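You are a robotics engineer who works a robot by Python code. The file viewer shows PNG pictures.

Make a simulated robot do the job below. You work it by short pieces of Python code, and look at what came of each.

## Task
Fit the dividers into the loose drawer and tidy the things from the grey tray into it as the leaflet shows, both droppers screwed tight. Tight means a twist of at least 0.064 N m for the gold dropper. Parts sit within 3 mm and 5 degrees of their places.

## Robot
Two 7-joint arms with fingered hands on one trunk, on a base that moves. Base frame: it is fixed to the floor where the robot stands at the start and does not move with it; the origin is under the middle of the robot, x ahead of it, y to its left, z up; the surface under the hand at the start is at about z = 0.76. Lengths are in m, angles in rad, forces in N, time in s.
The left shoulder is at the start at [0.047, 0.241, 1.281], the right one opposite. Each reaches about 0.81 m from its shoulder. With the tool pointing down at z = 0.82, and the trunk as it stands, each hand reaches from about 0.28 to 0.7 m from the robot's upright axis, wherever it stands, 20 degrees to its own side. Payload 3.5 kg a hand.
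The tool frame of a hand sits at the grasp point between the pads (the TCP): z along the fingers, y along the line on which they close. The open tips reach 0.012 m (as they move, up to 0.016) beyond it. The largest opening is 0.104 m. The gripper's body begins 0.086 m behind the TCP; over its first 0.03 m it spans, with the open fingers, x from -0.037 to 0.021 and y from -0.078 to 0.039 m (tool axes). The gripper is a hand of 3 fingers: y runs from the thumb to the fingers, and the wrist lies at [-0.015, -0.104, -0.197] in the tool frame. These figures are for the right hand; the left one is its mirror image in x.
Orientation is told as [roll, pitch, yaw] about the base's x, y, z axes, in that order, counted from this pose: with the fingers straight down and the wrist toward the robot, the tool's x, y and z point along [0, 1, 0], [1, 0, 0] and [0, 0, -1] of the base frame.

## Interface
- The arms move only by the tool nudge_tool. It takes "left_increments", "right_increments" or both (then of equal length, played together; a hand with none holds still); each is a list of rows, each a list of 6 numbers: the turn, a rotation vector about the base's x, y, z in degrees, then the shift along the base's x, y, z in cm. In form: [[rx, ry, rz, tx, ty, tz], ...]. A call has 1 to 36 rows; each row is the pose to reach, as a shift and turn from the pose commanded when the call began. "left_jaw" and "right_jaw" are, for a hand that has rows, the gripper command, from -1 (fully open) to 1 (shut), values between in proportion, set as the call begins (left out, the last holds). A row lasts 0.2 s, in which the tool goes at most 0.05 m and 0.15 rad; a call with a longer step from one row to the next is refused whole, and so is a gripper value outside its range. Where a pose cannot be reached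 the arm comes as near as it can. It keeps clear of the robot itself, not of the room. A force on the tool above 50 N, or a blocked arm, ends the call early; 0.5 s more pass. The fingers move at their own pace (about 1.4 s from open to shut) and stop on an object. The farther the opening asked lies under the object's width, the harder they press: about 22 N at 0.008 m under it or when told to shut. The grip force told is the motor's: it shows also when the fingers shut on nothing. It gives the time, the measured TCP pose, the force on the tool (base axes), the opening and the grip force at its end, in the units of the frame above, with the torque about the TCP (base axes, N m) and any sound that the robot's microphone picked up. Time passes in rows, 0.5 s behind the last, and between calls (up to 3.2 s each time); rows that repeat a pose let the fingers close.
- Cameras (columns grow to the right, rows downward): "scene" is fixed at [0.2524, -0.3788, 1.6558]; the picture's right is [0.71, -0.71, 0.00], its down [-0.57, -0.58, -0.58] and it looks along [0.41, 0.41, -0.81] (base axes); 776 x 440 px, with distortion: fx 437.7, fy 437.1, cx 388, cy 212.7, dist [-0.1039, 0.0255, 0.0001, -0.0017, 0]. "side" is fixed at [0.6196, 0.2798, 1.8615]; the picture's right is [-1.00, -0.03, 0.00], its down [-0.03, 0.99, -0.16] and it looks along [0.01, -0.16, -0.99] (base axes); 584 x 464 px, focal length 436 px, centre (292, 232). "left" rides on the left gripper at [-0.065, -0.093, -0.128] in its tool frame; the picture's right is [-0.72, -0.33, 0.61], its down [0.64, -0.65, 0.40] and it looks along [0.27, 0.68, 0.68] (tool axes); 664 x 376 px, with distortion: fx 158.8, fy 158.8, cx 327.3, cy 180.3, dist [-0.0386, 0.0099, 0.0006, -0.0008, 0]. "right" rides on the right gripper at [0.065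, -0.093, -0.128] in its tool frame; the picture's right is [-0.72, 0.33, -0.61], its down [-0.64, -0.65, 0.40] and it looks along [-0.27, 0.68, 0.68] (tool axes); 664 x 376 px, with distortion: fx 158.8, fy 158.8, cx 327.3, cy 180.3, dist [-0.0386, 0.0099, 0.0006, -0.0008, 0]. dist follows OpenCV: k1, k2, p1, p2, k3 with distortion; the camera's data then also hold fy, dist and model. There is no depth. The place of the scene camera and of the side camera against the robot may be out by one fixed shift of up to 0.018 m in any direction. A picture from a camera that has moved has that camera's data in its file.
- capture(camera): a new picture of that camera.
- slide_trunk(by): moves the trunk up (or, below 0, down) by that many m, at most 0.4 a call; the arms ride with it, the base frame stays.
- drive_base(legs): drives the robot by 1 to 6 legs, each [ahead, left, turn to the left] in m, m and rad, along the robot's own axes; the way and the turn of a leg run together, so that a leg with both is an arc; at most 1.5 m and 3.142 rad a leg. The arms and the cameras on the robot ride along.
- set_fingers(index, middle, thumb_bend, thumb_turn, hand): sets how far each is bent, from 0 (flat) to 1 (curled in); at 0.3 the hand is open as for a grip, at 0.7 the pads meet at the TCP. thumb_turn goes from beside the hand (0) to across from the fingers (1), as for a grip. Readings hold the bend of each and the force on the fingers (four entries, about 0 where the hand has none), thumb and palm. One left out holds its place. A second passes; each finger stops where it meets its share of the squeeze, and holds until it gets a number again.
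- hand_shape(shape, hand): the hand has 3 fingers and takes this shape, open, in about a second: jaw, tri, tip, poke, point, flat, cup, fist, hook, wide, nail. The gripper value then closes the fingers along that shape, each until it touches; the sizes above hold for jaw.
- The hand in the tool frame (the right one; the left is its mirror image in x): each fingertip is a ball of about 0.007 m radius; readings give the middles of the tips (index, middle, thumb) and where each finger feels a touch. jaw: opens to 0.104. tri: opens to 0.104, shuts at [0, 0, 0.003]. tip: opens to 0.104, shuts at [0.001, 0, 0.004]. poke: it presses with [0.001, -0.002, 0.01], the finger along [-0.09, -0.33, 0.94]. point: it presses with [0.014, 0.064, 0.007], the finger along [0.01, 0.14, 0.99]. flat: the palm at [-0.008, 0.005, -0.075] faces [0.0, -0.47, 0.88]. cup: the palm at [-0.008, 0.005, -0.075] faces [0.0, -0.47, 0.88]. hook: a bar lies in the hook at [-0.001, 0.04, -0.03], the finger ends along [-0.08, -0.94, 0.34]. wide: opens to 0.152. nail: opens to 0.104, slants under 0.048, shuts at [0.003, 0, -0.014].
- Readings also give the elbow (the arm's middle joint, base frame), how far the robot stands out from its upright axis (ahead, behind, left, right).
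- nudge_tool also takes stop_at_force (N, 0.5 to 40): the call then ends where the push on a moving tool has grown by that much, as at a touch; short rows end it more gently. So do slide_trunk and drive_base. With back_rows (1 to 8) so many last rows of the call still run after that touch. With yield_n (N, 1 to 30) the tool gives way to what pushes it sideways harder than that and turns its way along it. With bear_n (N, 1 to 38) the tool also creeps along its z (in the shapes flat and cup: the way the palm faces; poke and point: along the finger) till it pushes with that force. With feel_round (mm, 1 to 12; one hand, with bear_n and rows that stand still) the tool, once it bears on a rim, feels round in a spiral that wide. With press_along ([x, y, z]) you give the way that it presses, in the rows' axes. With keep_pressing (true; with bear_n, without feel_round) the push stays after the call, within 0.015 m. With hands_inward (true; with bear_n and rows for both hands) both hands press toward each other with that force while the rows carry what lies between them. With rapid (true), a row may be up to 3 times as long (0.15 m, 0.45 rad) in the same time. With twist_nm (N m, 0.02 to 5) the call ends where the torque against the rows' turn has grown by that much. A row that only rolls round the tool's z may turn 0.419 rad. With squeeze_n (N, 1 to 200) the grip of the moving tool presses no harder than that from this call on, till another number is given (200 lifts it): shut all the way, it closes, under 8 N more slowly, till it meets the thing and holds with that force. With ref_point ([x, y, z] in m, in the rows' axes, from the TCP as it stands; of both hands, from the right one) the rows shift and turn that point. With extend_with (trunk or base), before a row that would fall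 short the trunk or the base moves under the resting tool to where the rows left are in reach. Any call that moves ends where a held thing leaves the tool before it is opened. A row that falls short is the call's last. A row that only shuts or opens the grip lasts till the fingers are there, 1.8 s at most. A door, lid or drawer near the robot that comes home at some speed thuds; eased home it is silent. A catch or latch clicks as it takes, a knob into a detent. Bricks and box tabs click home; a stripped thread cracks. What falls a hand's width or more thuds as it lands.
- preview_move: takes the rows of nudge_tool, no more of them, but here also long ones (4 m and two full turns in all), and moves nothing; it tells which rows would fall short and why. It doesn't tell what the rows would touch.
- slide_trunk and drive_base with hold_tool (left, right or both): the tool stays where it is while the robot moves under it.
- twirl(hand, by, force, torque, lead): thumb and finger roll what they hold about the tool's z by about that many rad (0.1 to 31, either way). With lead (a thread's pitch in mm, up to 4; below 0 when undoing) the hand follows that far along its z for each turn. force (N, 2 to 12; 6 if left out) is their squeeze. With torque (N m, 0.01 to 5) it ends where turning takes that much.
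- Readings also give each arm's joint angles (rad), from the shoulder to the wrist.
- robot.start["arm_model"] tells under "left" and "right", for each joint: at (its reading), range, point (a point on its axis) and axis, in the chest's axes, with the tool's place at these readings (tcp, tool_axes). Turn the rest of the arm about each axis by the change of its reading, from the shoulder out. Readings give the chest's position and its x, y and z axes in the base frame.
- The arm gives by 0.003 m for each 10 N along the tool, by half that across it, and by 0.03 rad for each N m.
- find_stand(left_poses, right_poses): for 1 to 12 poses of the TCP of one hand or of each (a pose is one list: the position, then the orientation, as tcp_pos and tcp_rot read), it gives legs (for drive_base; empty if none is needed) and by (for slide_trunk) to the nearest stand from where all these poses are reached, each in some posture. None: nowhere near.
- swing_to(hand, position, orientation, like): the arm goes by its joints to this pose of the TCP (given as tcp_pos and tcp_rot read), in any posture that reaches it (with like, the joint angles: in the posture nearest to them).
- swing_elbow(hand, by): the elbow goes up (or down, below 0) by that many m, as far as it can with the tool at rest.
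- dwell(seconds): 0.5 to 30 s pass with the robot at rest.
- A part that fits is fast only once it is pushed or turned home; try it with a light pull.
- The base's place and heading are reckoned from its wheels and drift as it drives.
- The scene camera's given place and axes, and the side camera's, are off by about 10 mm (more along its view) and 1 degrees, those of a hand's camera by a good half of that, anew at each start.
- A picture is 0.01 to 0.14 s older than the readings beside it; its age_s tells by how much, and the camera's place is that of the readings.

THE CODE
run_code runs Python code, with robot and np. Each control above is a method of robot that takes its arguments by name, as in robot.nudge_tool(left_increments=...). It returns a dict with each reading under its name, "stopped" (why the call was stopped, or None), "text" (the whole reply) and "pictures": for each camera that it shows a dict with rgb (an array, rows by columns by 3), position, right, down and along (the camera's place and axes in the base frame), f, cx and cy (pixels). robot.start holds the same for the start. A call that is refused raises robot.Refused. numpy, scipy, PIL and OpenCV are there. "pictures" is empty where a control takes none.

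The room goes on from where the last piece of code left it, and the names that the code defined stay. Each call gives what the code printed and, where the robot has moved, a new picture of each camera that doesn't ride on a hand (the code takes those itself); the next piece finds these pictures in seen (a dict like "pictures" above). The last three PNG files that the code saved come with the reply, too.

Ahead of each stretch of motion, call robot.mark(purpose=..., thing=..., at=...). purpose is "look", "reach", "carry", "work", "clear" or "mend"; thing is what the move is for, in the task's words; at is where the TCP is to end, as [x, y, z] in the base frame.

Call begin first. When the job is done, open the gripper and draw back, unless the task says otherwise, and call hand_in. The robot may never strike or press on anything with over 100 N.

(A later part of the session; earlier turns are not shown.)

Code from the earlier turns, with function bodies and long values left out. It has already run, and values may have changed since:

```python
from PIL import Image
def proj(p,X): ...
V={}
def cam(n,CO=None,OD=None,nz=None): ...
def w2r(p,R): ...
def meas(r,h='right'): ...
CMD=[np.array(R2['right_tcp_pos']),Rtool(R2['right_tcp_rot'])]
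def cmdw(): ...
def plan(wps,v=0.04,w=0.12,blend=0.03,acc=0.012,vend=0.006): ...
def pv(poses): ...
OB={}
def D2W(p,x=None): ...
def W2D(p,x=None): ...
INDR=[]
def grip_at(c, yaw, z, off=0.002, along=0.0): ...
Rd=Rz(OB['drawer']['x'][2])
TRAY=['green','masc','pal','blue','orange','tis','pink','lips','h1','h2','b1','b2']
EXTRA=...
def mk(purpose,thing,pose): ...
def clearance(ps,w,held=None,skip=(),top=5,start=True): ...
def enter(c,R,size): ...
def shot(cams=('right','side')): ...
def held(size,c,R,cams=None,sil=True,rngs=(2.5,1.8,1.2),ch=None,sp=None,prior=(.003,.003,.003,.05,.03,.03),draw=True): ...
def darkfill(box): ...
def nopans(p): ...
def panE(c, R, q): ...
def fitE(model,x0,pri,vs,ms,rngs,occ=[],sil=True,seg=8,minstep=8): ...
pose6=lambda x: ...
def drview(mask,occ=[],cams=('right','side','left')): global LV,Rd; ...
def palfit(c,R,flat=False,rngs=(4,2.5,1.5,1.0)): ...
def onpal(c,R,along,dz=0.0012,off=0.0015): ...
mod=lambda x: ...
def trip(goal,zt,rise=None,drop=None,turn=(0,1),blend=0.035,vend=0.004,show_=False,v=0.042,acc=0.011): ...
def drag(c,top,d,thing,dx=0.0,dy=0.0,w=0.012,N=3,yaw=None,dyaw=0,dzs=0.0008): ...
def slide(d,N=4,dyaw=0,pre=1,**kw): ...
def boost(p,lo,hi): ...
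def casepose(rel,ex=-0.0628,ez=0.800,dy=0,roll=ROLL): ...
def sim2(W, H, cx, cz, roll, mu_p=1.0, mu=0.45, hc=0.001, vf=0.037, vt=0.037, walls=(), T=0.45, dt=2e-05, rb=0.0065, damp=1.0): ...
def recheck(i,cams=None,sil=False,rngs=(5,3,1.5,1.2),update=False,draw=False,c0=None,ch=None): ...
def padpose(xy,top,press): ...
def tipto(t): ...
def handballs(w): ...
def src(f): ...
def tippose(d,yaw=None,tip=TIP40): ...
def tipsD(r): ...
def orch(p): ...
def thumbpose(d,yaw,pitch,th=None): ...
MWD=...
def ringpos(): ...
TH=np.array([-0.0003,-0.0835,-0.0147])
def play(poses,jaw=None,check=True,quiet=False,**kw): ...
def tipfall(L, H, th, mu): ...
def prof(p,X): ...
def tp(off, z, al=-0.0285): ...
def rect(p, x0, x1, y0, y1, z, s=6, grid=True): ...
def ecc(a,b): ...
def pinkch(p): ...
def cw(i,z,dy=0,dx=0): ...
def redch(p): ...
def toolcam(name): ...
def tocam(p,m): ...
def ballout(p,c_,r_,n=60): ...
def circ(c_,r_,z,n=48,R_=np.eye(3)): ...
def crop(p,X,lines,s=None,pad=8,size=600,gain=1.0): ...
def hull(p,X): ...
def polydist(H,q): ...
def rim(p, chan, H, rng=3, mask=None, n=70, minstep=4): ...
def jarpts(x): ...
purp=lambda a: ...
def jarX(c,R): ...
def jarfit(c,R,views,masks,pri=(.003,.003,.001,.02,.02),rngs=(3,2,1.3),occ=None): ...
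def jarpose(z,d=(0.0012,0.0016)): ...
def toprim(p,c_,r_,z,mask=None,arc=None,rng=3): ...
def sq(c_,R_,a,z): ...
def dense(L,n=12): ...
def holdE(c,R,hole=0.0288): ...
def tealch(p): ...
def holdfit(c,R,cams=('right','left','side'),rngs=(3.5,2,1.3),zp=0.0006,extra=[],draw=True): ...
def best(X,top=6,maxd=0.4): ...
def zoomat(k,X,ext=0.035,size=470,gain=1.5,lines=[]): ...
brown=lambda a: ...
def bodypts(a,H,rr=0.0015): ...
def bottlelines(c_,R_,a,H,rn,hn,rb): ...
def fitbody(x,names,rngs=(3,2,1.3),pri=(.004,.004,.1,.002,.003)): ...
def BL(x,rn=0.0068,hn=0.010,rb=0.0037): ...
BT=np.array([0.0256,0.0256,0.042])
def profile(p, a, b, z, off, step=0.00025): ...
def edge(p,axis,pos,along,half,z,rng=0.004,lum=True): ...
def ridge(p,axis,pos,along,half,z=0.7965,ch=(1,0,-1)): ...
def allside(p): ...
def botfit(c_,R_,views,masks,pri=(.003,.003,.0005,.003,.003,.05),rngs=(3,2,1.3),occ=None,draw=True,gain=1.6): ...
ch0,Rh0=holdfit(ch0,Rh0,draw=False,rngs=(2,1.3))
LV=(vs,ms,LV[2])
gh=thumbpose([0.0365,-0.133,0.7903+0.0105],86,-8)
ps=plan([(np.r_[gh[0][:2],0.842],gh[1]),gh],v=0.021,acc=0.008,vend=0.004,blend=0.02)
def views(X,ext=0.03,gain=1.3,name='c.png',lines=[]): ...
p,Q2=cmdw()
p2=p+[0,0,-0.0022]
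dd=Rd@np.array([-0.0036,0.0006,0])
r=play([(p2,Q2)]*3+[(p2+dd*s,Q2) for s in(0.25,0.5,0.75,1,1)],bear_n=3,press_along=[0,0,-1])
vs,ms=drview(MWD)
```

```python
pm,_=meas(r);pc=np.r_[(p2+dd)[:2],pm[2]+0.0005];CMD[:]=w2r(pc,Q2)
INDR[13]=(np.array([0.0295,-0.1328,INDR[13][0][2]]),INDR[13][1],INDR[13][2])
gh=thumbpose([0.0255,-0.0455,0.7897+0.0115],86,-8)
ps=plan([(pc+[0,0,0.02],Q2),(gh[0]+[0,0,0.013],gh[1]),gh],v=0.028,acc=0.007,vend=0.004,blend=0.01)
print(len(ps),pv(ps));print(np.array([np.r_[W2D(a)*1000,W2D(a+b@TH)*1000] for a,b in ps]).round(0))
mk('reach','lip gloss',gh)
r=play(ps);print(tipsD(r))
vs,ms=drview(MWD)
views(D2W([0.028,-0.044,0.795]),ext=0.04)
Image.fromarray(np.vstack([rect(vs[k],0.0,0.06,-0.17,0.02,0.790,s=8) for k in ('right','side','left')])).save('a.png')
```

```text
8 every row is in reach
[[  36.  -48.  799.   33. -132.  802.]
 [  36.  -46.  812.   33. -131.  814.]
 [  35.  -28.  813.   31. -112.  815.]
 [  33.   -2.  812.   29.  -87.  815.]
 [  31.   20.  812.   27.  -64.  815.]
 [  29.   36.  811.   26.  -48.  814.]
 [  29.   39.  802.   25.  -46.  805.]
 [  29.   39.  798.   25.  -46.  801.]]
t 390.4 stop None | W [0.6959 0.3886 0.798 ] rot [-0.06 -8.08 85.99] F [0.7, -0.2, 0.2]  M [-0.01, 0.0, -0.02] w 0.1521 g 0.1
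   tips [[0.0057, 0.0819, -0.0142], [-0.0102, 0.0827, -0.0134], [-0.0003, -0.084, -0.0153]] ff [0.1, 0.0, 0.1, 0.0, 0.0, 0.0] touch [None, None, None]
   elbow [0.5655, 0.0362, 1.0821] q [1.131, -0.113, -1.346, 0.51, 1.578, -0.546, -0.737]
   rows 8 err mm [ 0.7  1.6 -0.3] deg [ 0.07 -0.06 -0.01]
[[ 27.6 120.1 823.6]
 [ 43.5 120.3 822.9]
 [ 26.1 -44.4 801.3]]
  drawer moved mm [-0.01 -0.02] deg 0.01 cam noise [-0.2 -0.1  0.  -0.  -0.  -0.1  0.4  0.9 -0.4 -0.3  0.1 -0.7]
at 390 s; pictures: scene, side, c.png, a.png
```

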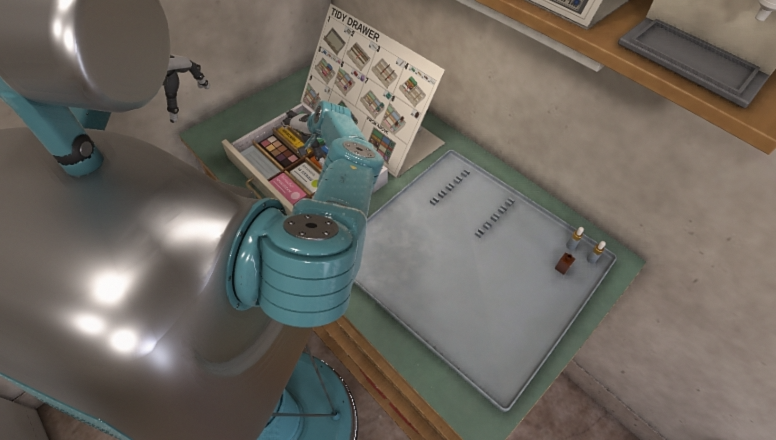

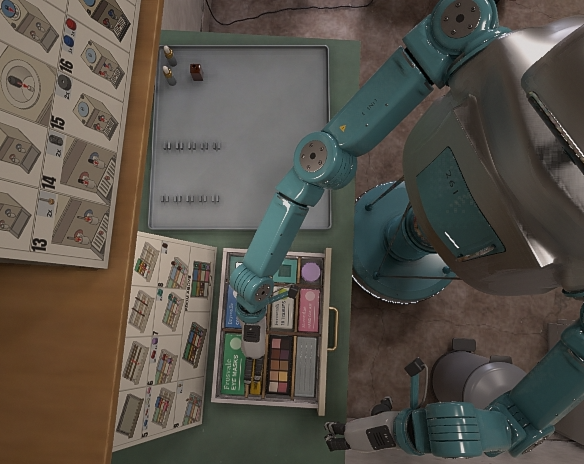

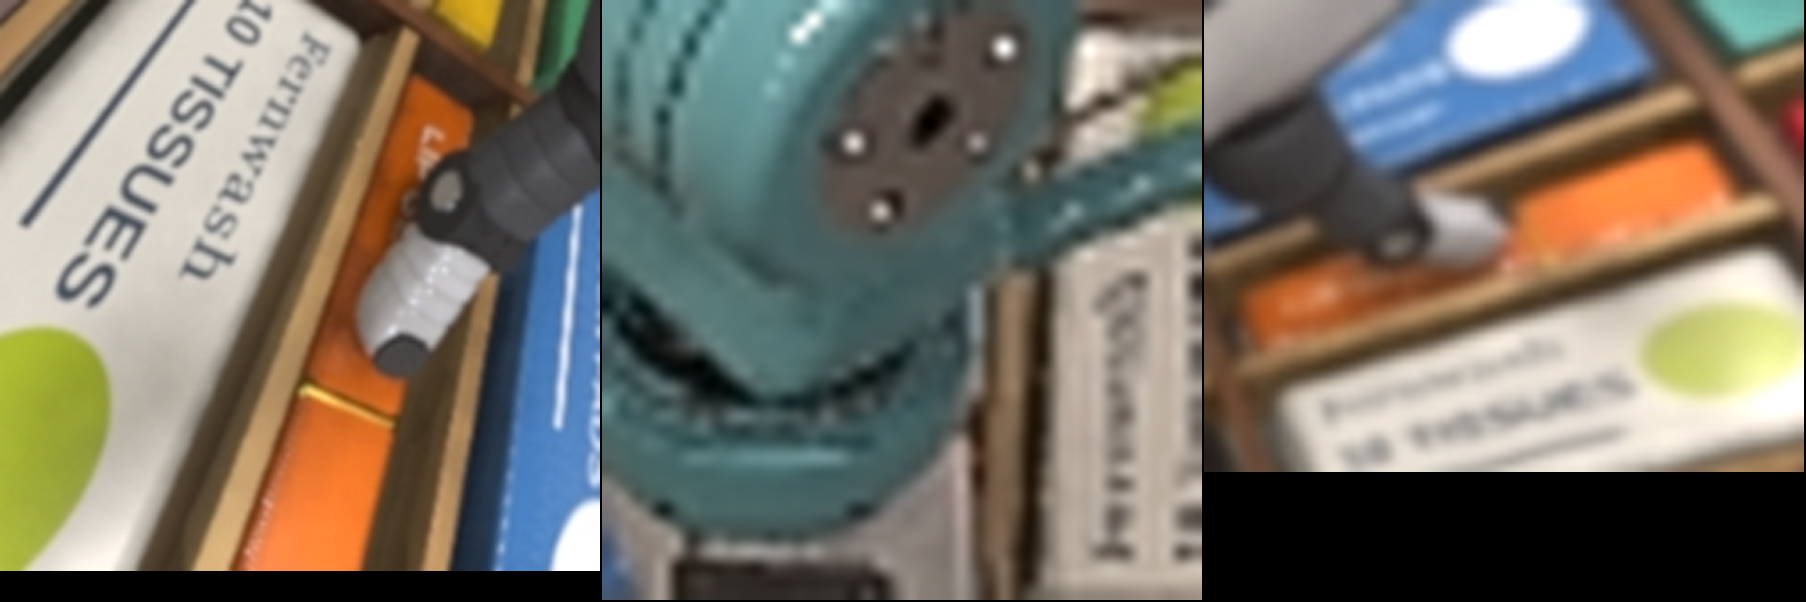

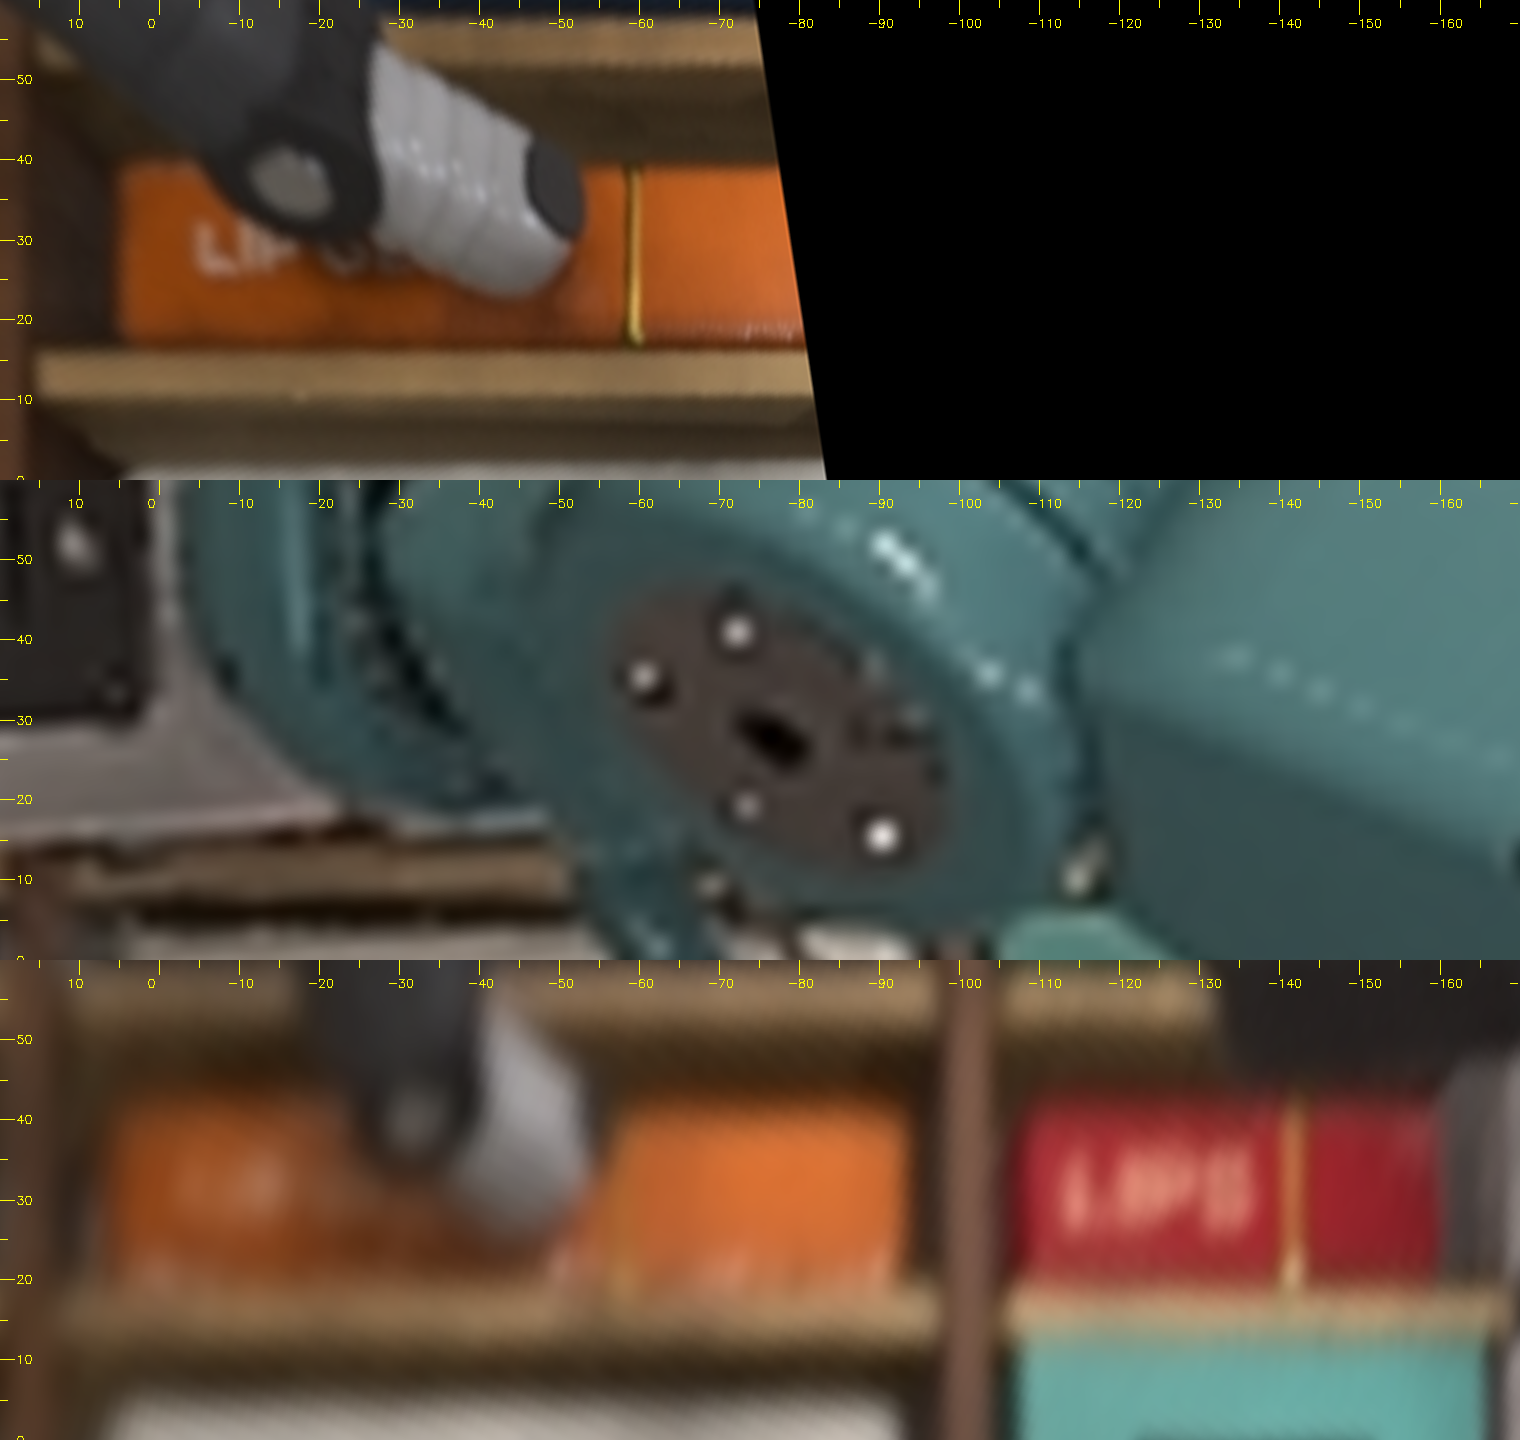

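```python
p,Q2=cmdw();p2=p+[0,0,-0.005];dd=Rd@np.array([0.0024,0.003,0])
mk('work','lip gloss',(p2+dd,Q2))
r=play([(p+[0,0,-0.003],Q2)]+[(p2,Q2)]*2+[(p2+dd*s,Q2) for s in(0.25,0.5,0.75,1,1)],bear_n=3,press_along=[0,0,-1]);print(tipsD(r))
vs,ms=drview(MWD)
Image.fromarray(np.vstack([rect(vs[k],0.0,0.06,-0.17,0.02,0.790,s=8) for k in ('right','left')])).save('a.png')
```

```text
t 392.3 stop None | W [0.6979 0.3905 0.7927] rot [-0.11 -7.62 85.88] F [-0.8, -0.6, 4.4]  M [-0.37, 0.03, -0.03] w 0.1521 g 0.1
   tips [[0.0057, 0.0819, -0.0142], [-0.0102, 0.0827, -0.0134], [0.0006, -0.084, -0.015]] ff [0.1, 0.1, 0.0, 0.0, 4.4, 0.0] touch [None, None, [0.0014, -0.085, -0.0087]]
   elbow [0.5511, 0.0552, 1.0917] q [1.138, -0.206, -1.267, 0.316, 1.648, -0.571, -0.913]
   rows 8 err mm [ 0.2  0.6 -0.6] deg [-0.39 -0.09 -0.14]
[[ 29.7 122.3 817.6]
 [ 45.6 122.4 817. ]
 [ 27.  -42.3 796.4]]
  drawer moved mm [-0.  0.] deg -0.01 cam noise [ 0.5  0.   0.1 -0.1  0.2  0.6  0.5  1.  -0.4 -0.2  0.1 -0.9]
at 392 s; pictures: scene, side, a.png
```

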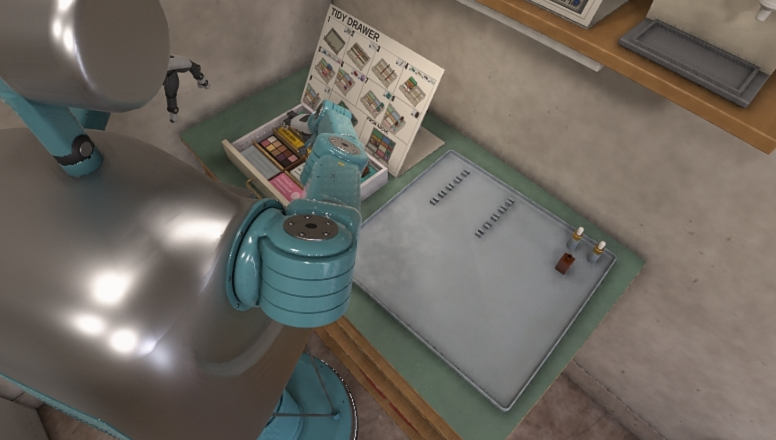

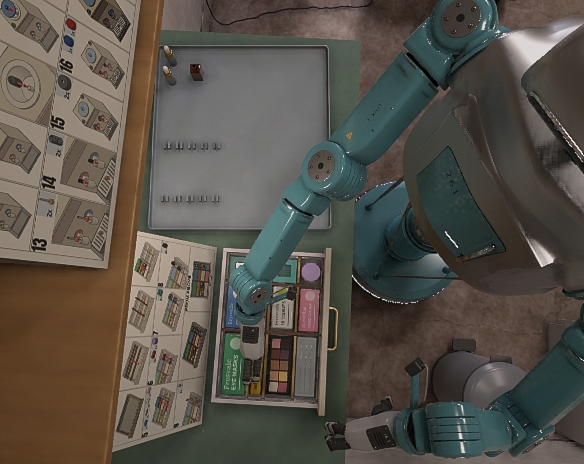

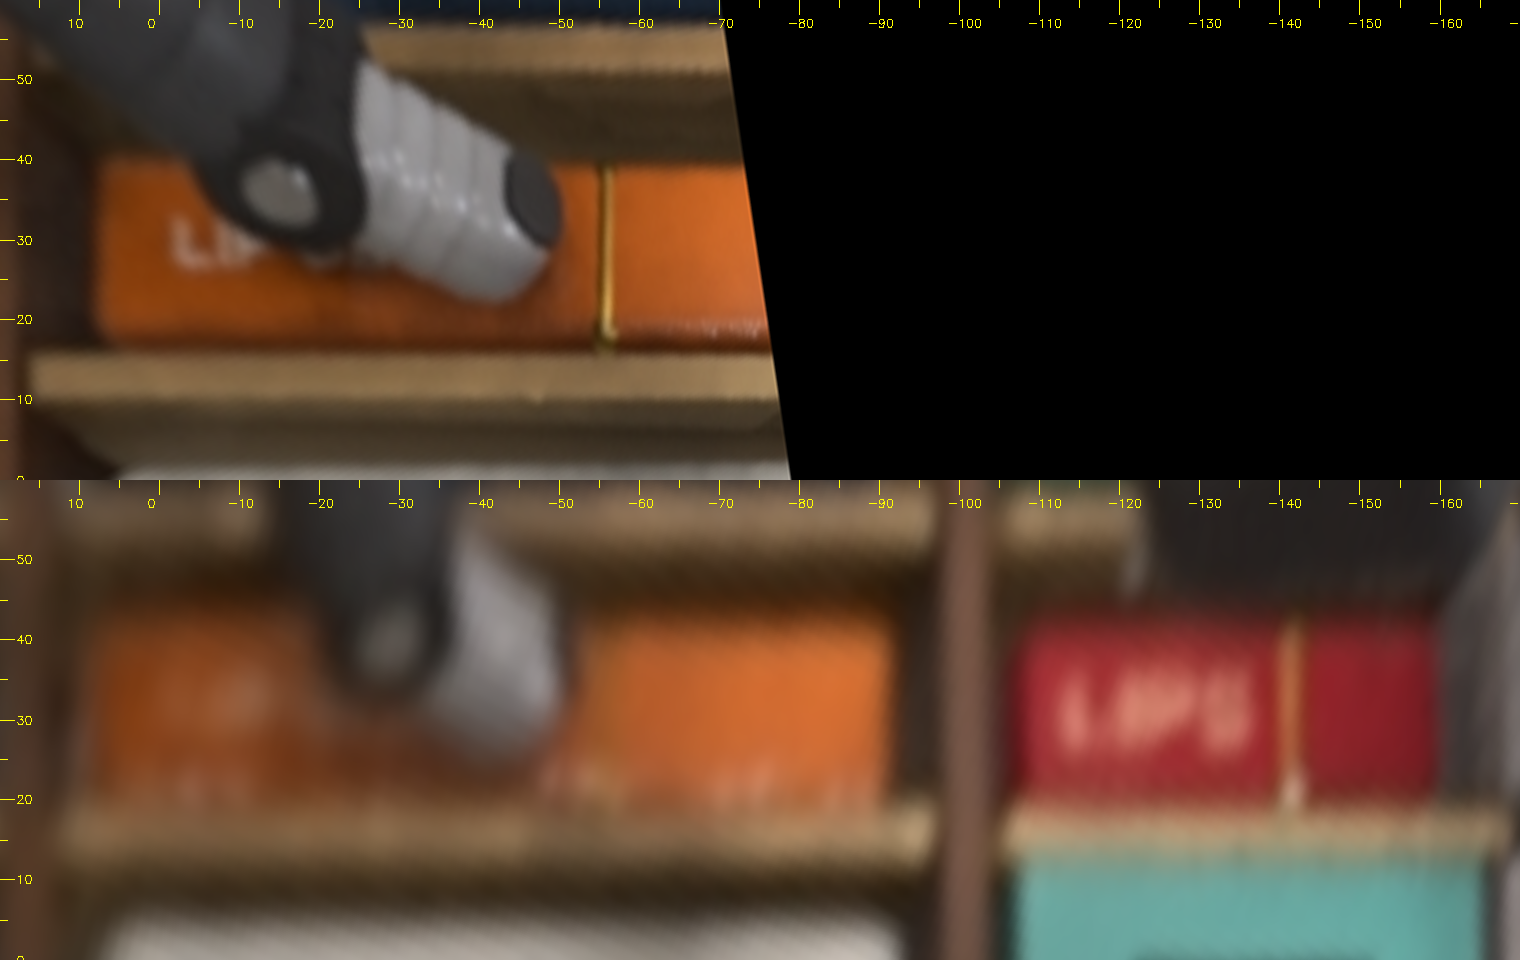

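```python
pm,_=meas(r);pc=np.r_[(p2+dd)[:2],pm[2]];CMD[:]=w2r(pc,Q2)
e=Rd@np.array([0.0007,-0.0004,0])
goal=(pc+e+[0,-0.008,0.036],Q2);mk('clear','lip gloss',goal)
r=play([(pc+e,Q2),(pc+e+[0,0,0.003],Q2),(pc+e+[0,-0.001,0.014],Q2),(pc+e+[0,-0.004,0.027],Q2),goal]);print(tipsD(r))
vs,ms=drview(MWD)
Image.fromarray(np.vstack([rect(vs[k],0.0,0.06,-0.17,0.02,0.790,s=8) for k in ('right','left')])).save('a.png')
print(EXTRA, TRAY, OB['b1'])
```

```text
t 393.7 stop None | W [0.6988 0.3815 0.8283] rot [-0.34 -8.14 85.99] F [0.5, -0.5, -0.3]  M [-0.04, -0.02, -0.01] w 0.1513 g 0.0
   tips [[0.0057, 0.0819, -0.0142], [-0.0102, 0.0827, -0.0134], [0.0004, -0.0829, -0.0151]] ff [0.0, 0.0, 0.1, 0.0, 0.0, 0.1] touch [None, None, None]
   elbow [0.5945, 0.0072, 1.0949] q [1.197, 0.007, -1.459, 0.749, 1.504, -0.55, -0.483]
   rows 5 err mm [ 0.4  0.  -0.4] deg [ 0.11 -0.35 -0.06]
[[ 30.5 113.1 853.9]
 [ 46.4 113.3 853.3]
 [ 28.4 -50.3 831.5]]
  drawer moved mm [-0.01  0.04] deg 0.0 cam noise [-0.3 -0.3 -0.1  0.2 -0.2 -0.2  0.5  0.9 -0.6 -0.3  0.2 -0.9]
{'d1': (array([ 0.952, -0.28 ,  0.806]), array([[1., 0., 0.],
       [0., 1., 0.],
       [0., 0., 1.]]), array([0.024, 0.024, 0.078])), 'd2': (array([ 0.954, -0.336,  0.806]), array([[1., 0., 0.],
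       [0., 1., 0.],
       [0., 0., 1.]]), array([0.024, 0.024, 0.078])), 'n1': (array([ 0.887, -0.293,  0.814]), array([[1., 0., 0.],
       [0., 1., 0.],
       [0., 0., 1.]]), array([0.0135, 0.0135, 0.012 ])), 'leaflet': (array([0.8968, 0.3708, 0.8951]), array([[ 0.8652,  0.0341,  0.5002],
       [-0.0321,  0.9994, -0.0125],
       [-0.5003, -0.0052,  0.8658]]), array([0.012 , 0.4311, 0.2987])), 'rimL': (array([0.76  , 0.1156, 0.7685]), array([[ 0.9996, -0.0297,  0.    ],
       [ 0.0297,  0.9996,  0.    ],
       [ 0.    ,  0.    ,  1.    ]]), array([0.45 , 0.004, 0.017]))} ['b1'] {'e': <function boxm at 0x7f296cfc2020>, 'b': <function boxb at 0x7f296cfdb1a0>, 'x': array([ 0.887 , -0.293 ,  0.0524,  0.0256,  0.0256,  0.767 ,  0.809 ]), 'x0': array([ 0.8865, -0.2953,  0.0452,  0.0254,  0.0248,  0.767 ,  0.8079]), 'pr': array([0.01  , 0.01  , 0.05  , 0.002 , 0.003 , 0.0008, 0.003 ]), 'sil': False, 'fit': True}
at 394 s; pictures: scene, side, a.png
```

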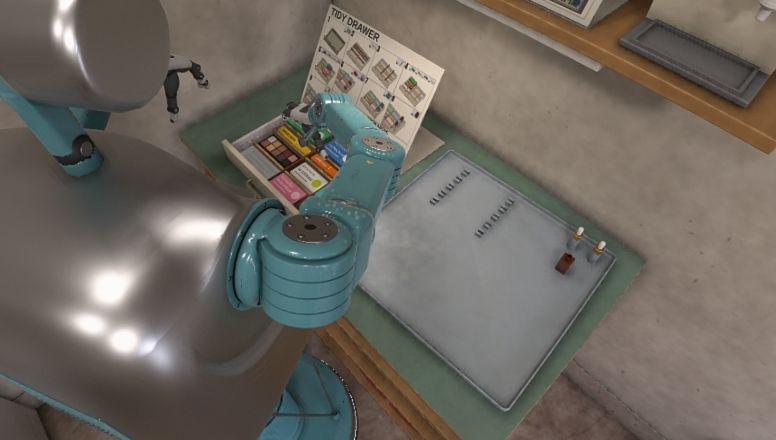

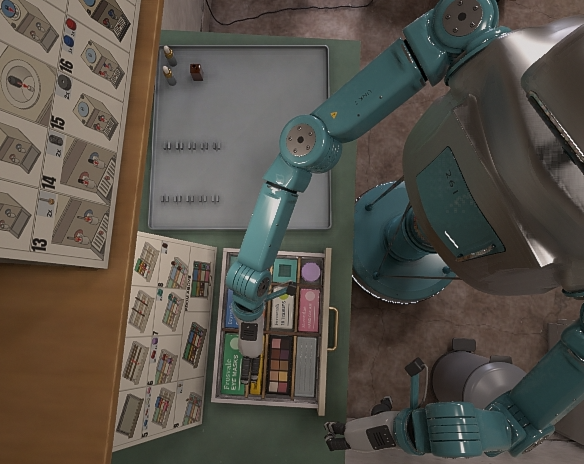

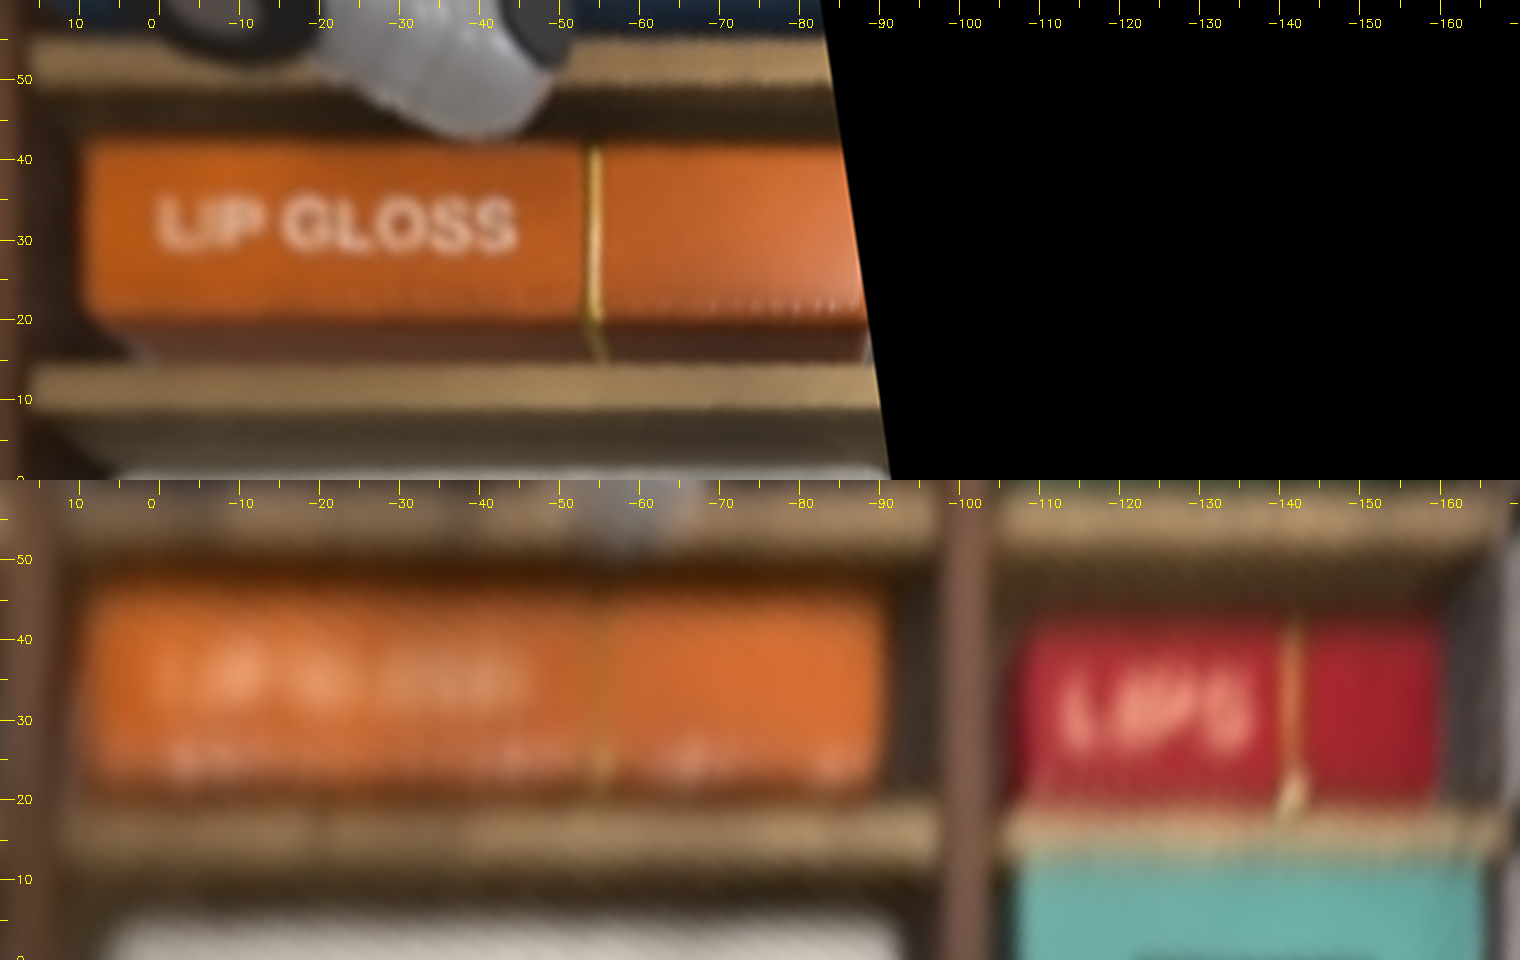

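```python
INDR[10]=(np.array([0.0312,-0.041,INDR[10][0][2]]),INDR[10][1],INDR[10][2])
EXTRA['neck0']=(np.r_[ch0[:2],0.822],np.eye(3),np.array([0.0135,0.0135,0.012]))
g=grip_at([0.887,-0.293],3,0.807);pre=(g[0]+[-0.002,0,0.036],g[1])
ps=trip(pre,0.885,rise=0.85,drop=0.865,turn=(0.05,0.9),show_=True)
clearance(ps,0.042,top=7);clearance(ps[:5],0.09,top=4)
clearance([pre,g],0.042,top=7,start=False)
```

```text
dmin 0.262 rows 21 xmax 0.887 every row is in reach
[[ 699.  380.  840.   86.]
 [ 703.  365.  853.   86.]
 [ 712.  334.  861.   84.]
 [ 723.  294.  869.   78.]
 [ 734.  254.  877.   72.]
 [ 745.  214.  881.   67.]
 [ 757.  174.  882.   61.]
 [ 768.  133.  883.   55.]
 [ 779.   93.  884.   49.]
 [ 790.   52.  885.   43.]
 [ 802.   12.  886.   37.]
 [ 813.  -28.  887.   31.]
 [ 824.  -69.  888.   26.]
 [ 836. -109.  888.   20.]
 [ 847. -150.  887.   14.]
 [ 858. -190.  883.    8.]
 [ 869. -230.  876.    4.]
 [ 879. -265.  870.    3.]
 [ 886. -288.  861.    3.]
 [ 887. -293.  847.    3.]
 [ 887. -293.  843.    3.]]
  clearance [('hand/d1', 8.0, 21), ('hand/d2', 19.5, 21), ('hand/in3', 20.6, 1), ('hand/n1', 20.9, 21), ('hand/in5', 21.0, 1), ('hand/in0', 21.7, 1), ('hand/in1', 23.1, 1), ('hand/leaflet', 61.1, 9)]
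  clearance [('hand/in0', 19.7, 1), ('hand/in1', 19.8, 1), ('hand/in10', 21.3, 1), ('hand/in9', 23.3, 1), ('hand/leaflet', 93.2, 5)]
  clearance [('hand/d1', -7.7, 1), ('hand/b1', 6.2, 1), ('hand/n1', 12.1, 1), ('hand/d2', 12.9, 1), ('hand/tray', 27.0, 1)]
at 394 s; pictures: scene, side
```

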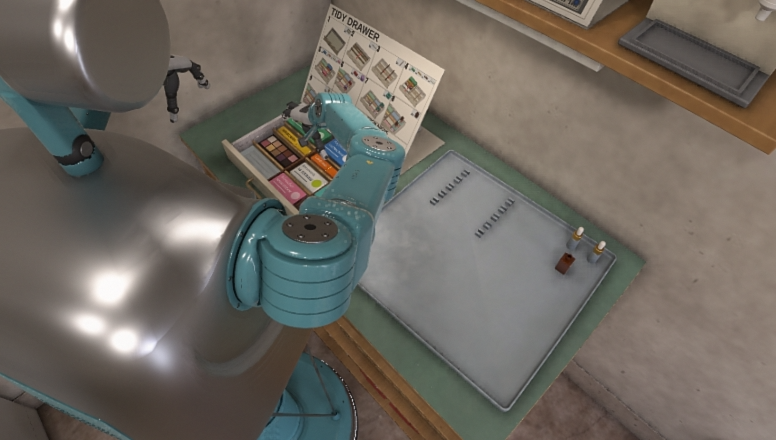

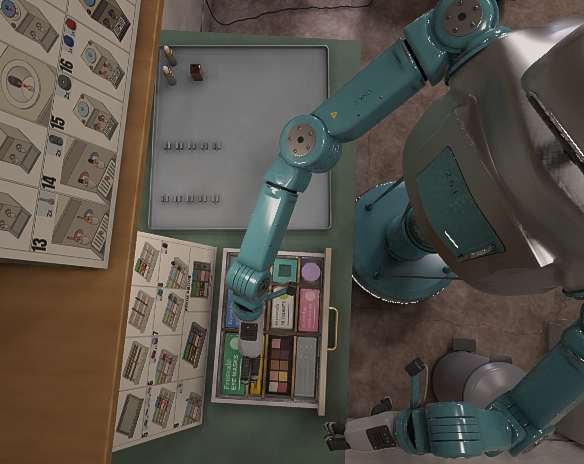

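```python
Xd=np.array([0.952,-0.28,0.815])
cand=[]
for k,v in V.items():
    if v['c'] in('right','left'):
        try: p_=cam(k)
        except Exception as e: continue
        d=Xd-p_['position'];
        if d@p_['along']<=0: continue
        uv=proj(p_,Xd)[0]
        if 20<uv[0]<644 and 20<uv[1]<356: cand.append((round(float(np.linalg.norm(d)),3),k,uv.round(0).tolist(),round(float(d@p_['along']),3)))
cand.sort();print(cand[:14])
ks=[c[1] for c in cand[:6]]
B=np.array([[x,y,z] for x in(0.935,0.97) for y in(-0.355,-0.262) for z in(0.765,0.855)])
ims=[crop(cam(k),B,[],size=600,pad=4,gain=1.3) for k in ks]
Image.fromarray(np.vstack([np.hstack(ims[:3]),np.hstack(ims[3:6])])).save('a.png')
```

```text
[(0.242, 'v100_r', [332.0, 106.0], 0.219), (0.256, 'v111_r', [410.0, 221.0], 0.221), (0.258, 'v99_r', [317.0, 121.0], 0.242), (0.259, 'v102_r', [318.0, 122.0], 0.242), (0.261, 'v101_r', [318.0, 122.0], 0.244), (0.268, 'v110_r', [392.0, 227.0], 0.239), (0.305, 'g2_r', [448.0, 306.0], 0.201), (0.318, 'g1b_r', [448.0, 279.0], 0.224), (0.32, 'g1a_r', [443.0, 279.0], 0.228), (0.327, 'g3_r', [444.0, 261.0], 0.242), (0.341, 'h1_r', [409.0, 281.0], 0.262), (0.354, 'v74_r', [401.0, 159.0], 0.318), (0.354, 'v75_r', [401.0, 159.0], 0.318), (0.359, 'c1_r', [401.0, 266.0], 0.291)]
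at 394 s; pictures: a.png
```

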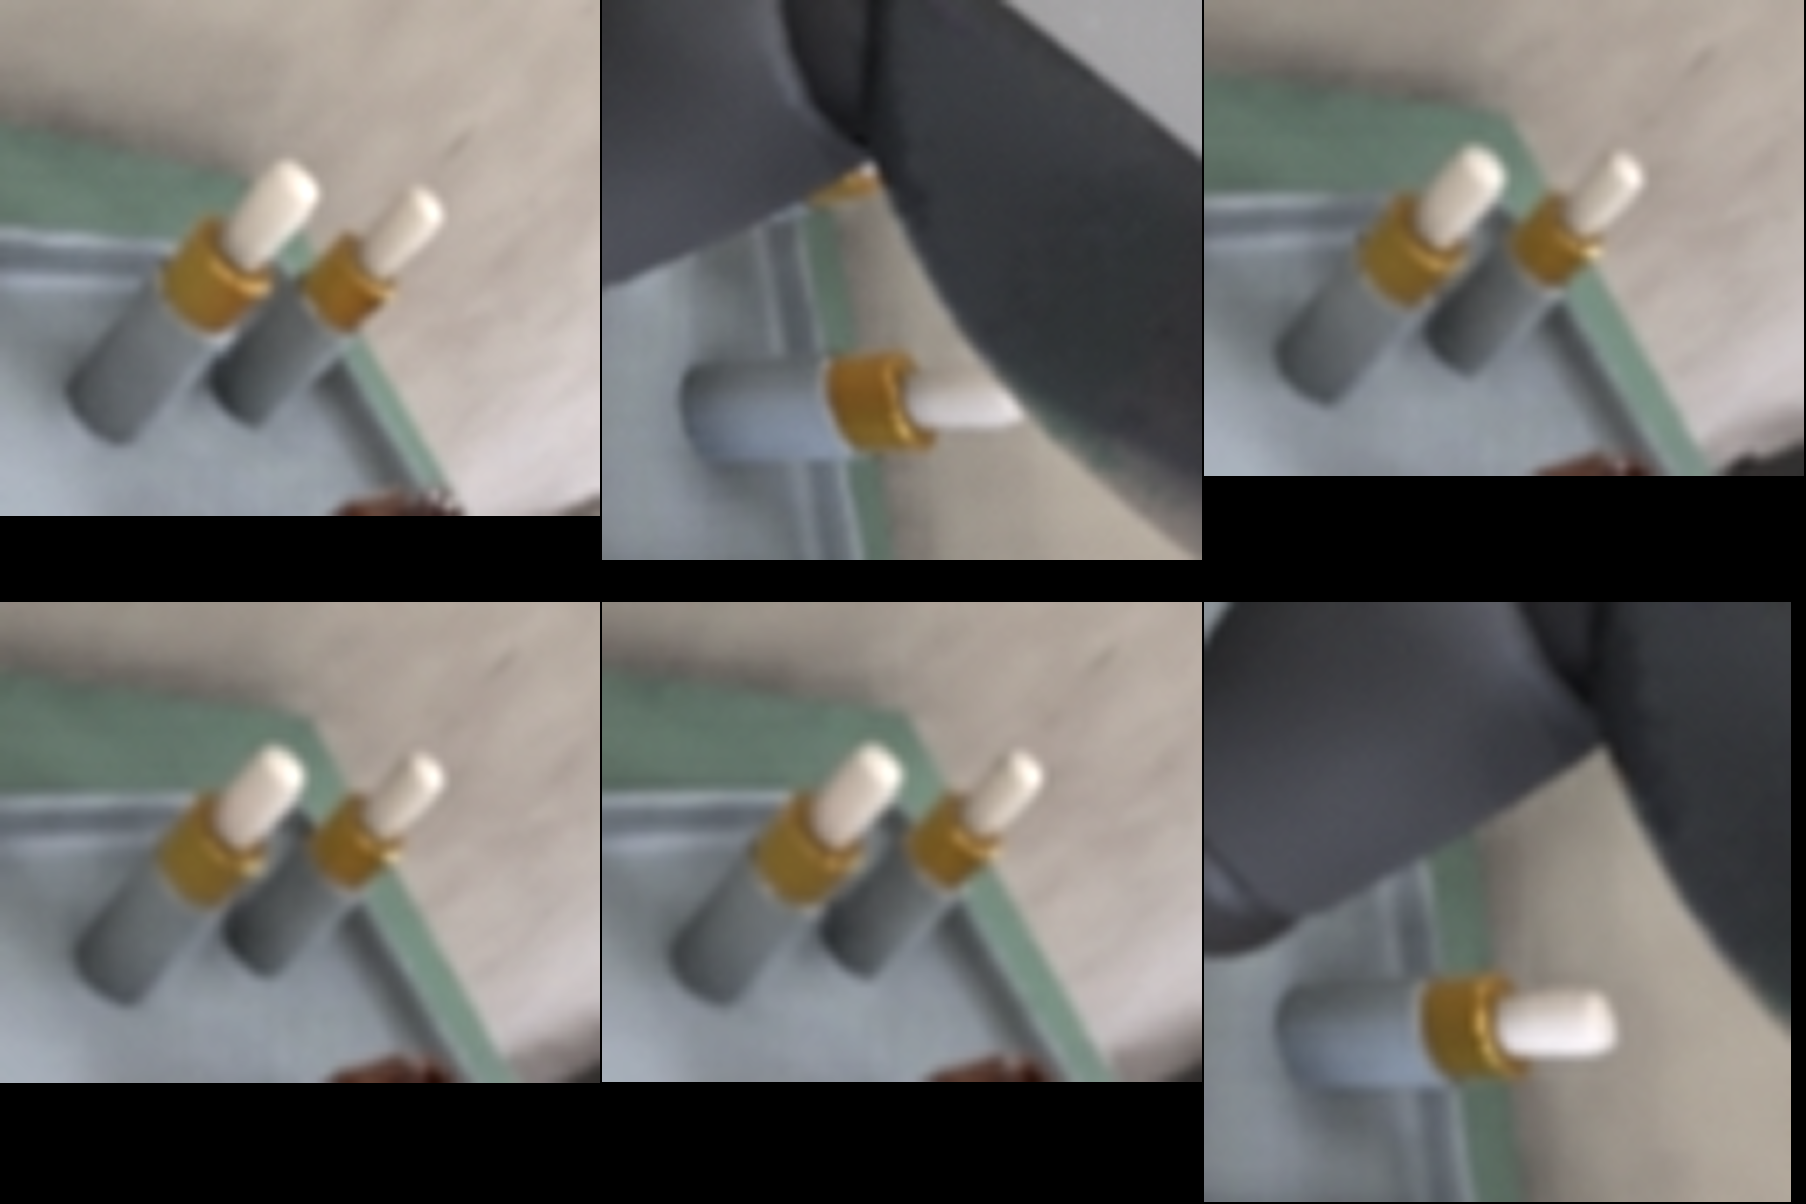

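```python
def gold(im):
    im=np.asarray(im,float);return (im[...,0]-im[...,2])/(im.sum(-1)+30)*400
def droplines(c,DP,R=np.eye(3),tube=True):
    rc,hc,rb,hb,rt=DP
    L=[circ((0,0),rc,0),circ((0,0),rc,hc),circ((0,0),rb,hc),circ((0,0),rb,hc+hb-0.003),circ((0,0),0.001,hc+hb)]
    L=[np.vstack([l,l[:1]])@R.T+c for l in L]
    if tube: L+=[circ(c[:2],rt,0.767),circ(c[:2],rt,c[2])]
    return L
n=shot(('side','scene'))
KS=['v100_r','v99_r','v110_r','g2_r','g3_r','g1a_r','h1_r',n+'side',n+'scene']
DP=[0.0098,0.014,0.0058,0.022,0.012]
dd1=np.array([0.952,-0.28,0.812]);dd2=np.array([0.954,-0.336,0.812])
def showdrop(KS,cs,name='a.png',DP=None,size=480):
    L=sum([droplines(c,DP) for c in cs],[]);ims=[crop(cam(k),np.vstack(L),L,size=size,pad=5,gain=1.2) for k in KS]
    while len(ims)%3: ims.append(ims[0]*0)
    Image.fromarray(np.vstack([np.hstack(ims[i:i+3]) for i in range(0,len(ims),3)])).save(name)
showdrop(KS,[dd1,dd2],DP=DP,size=560)
```

```text
at 394 s; pictures: a.png
```

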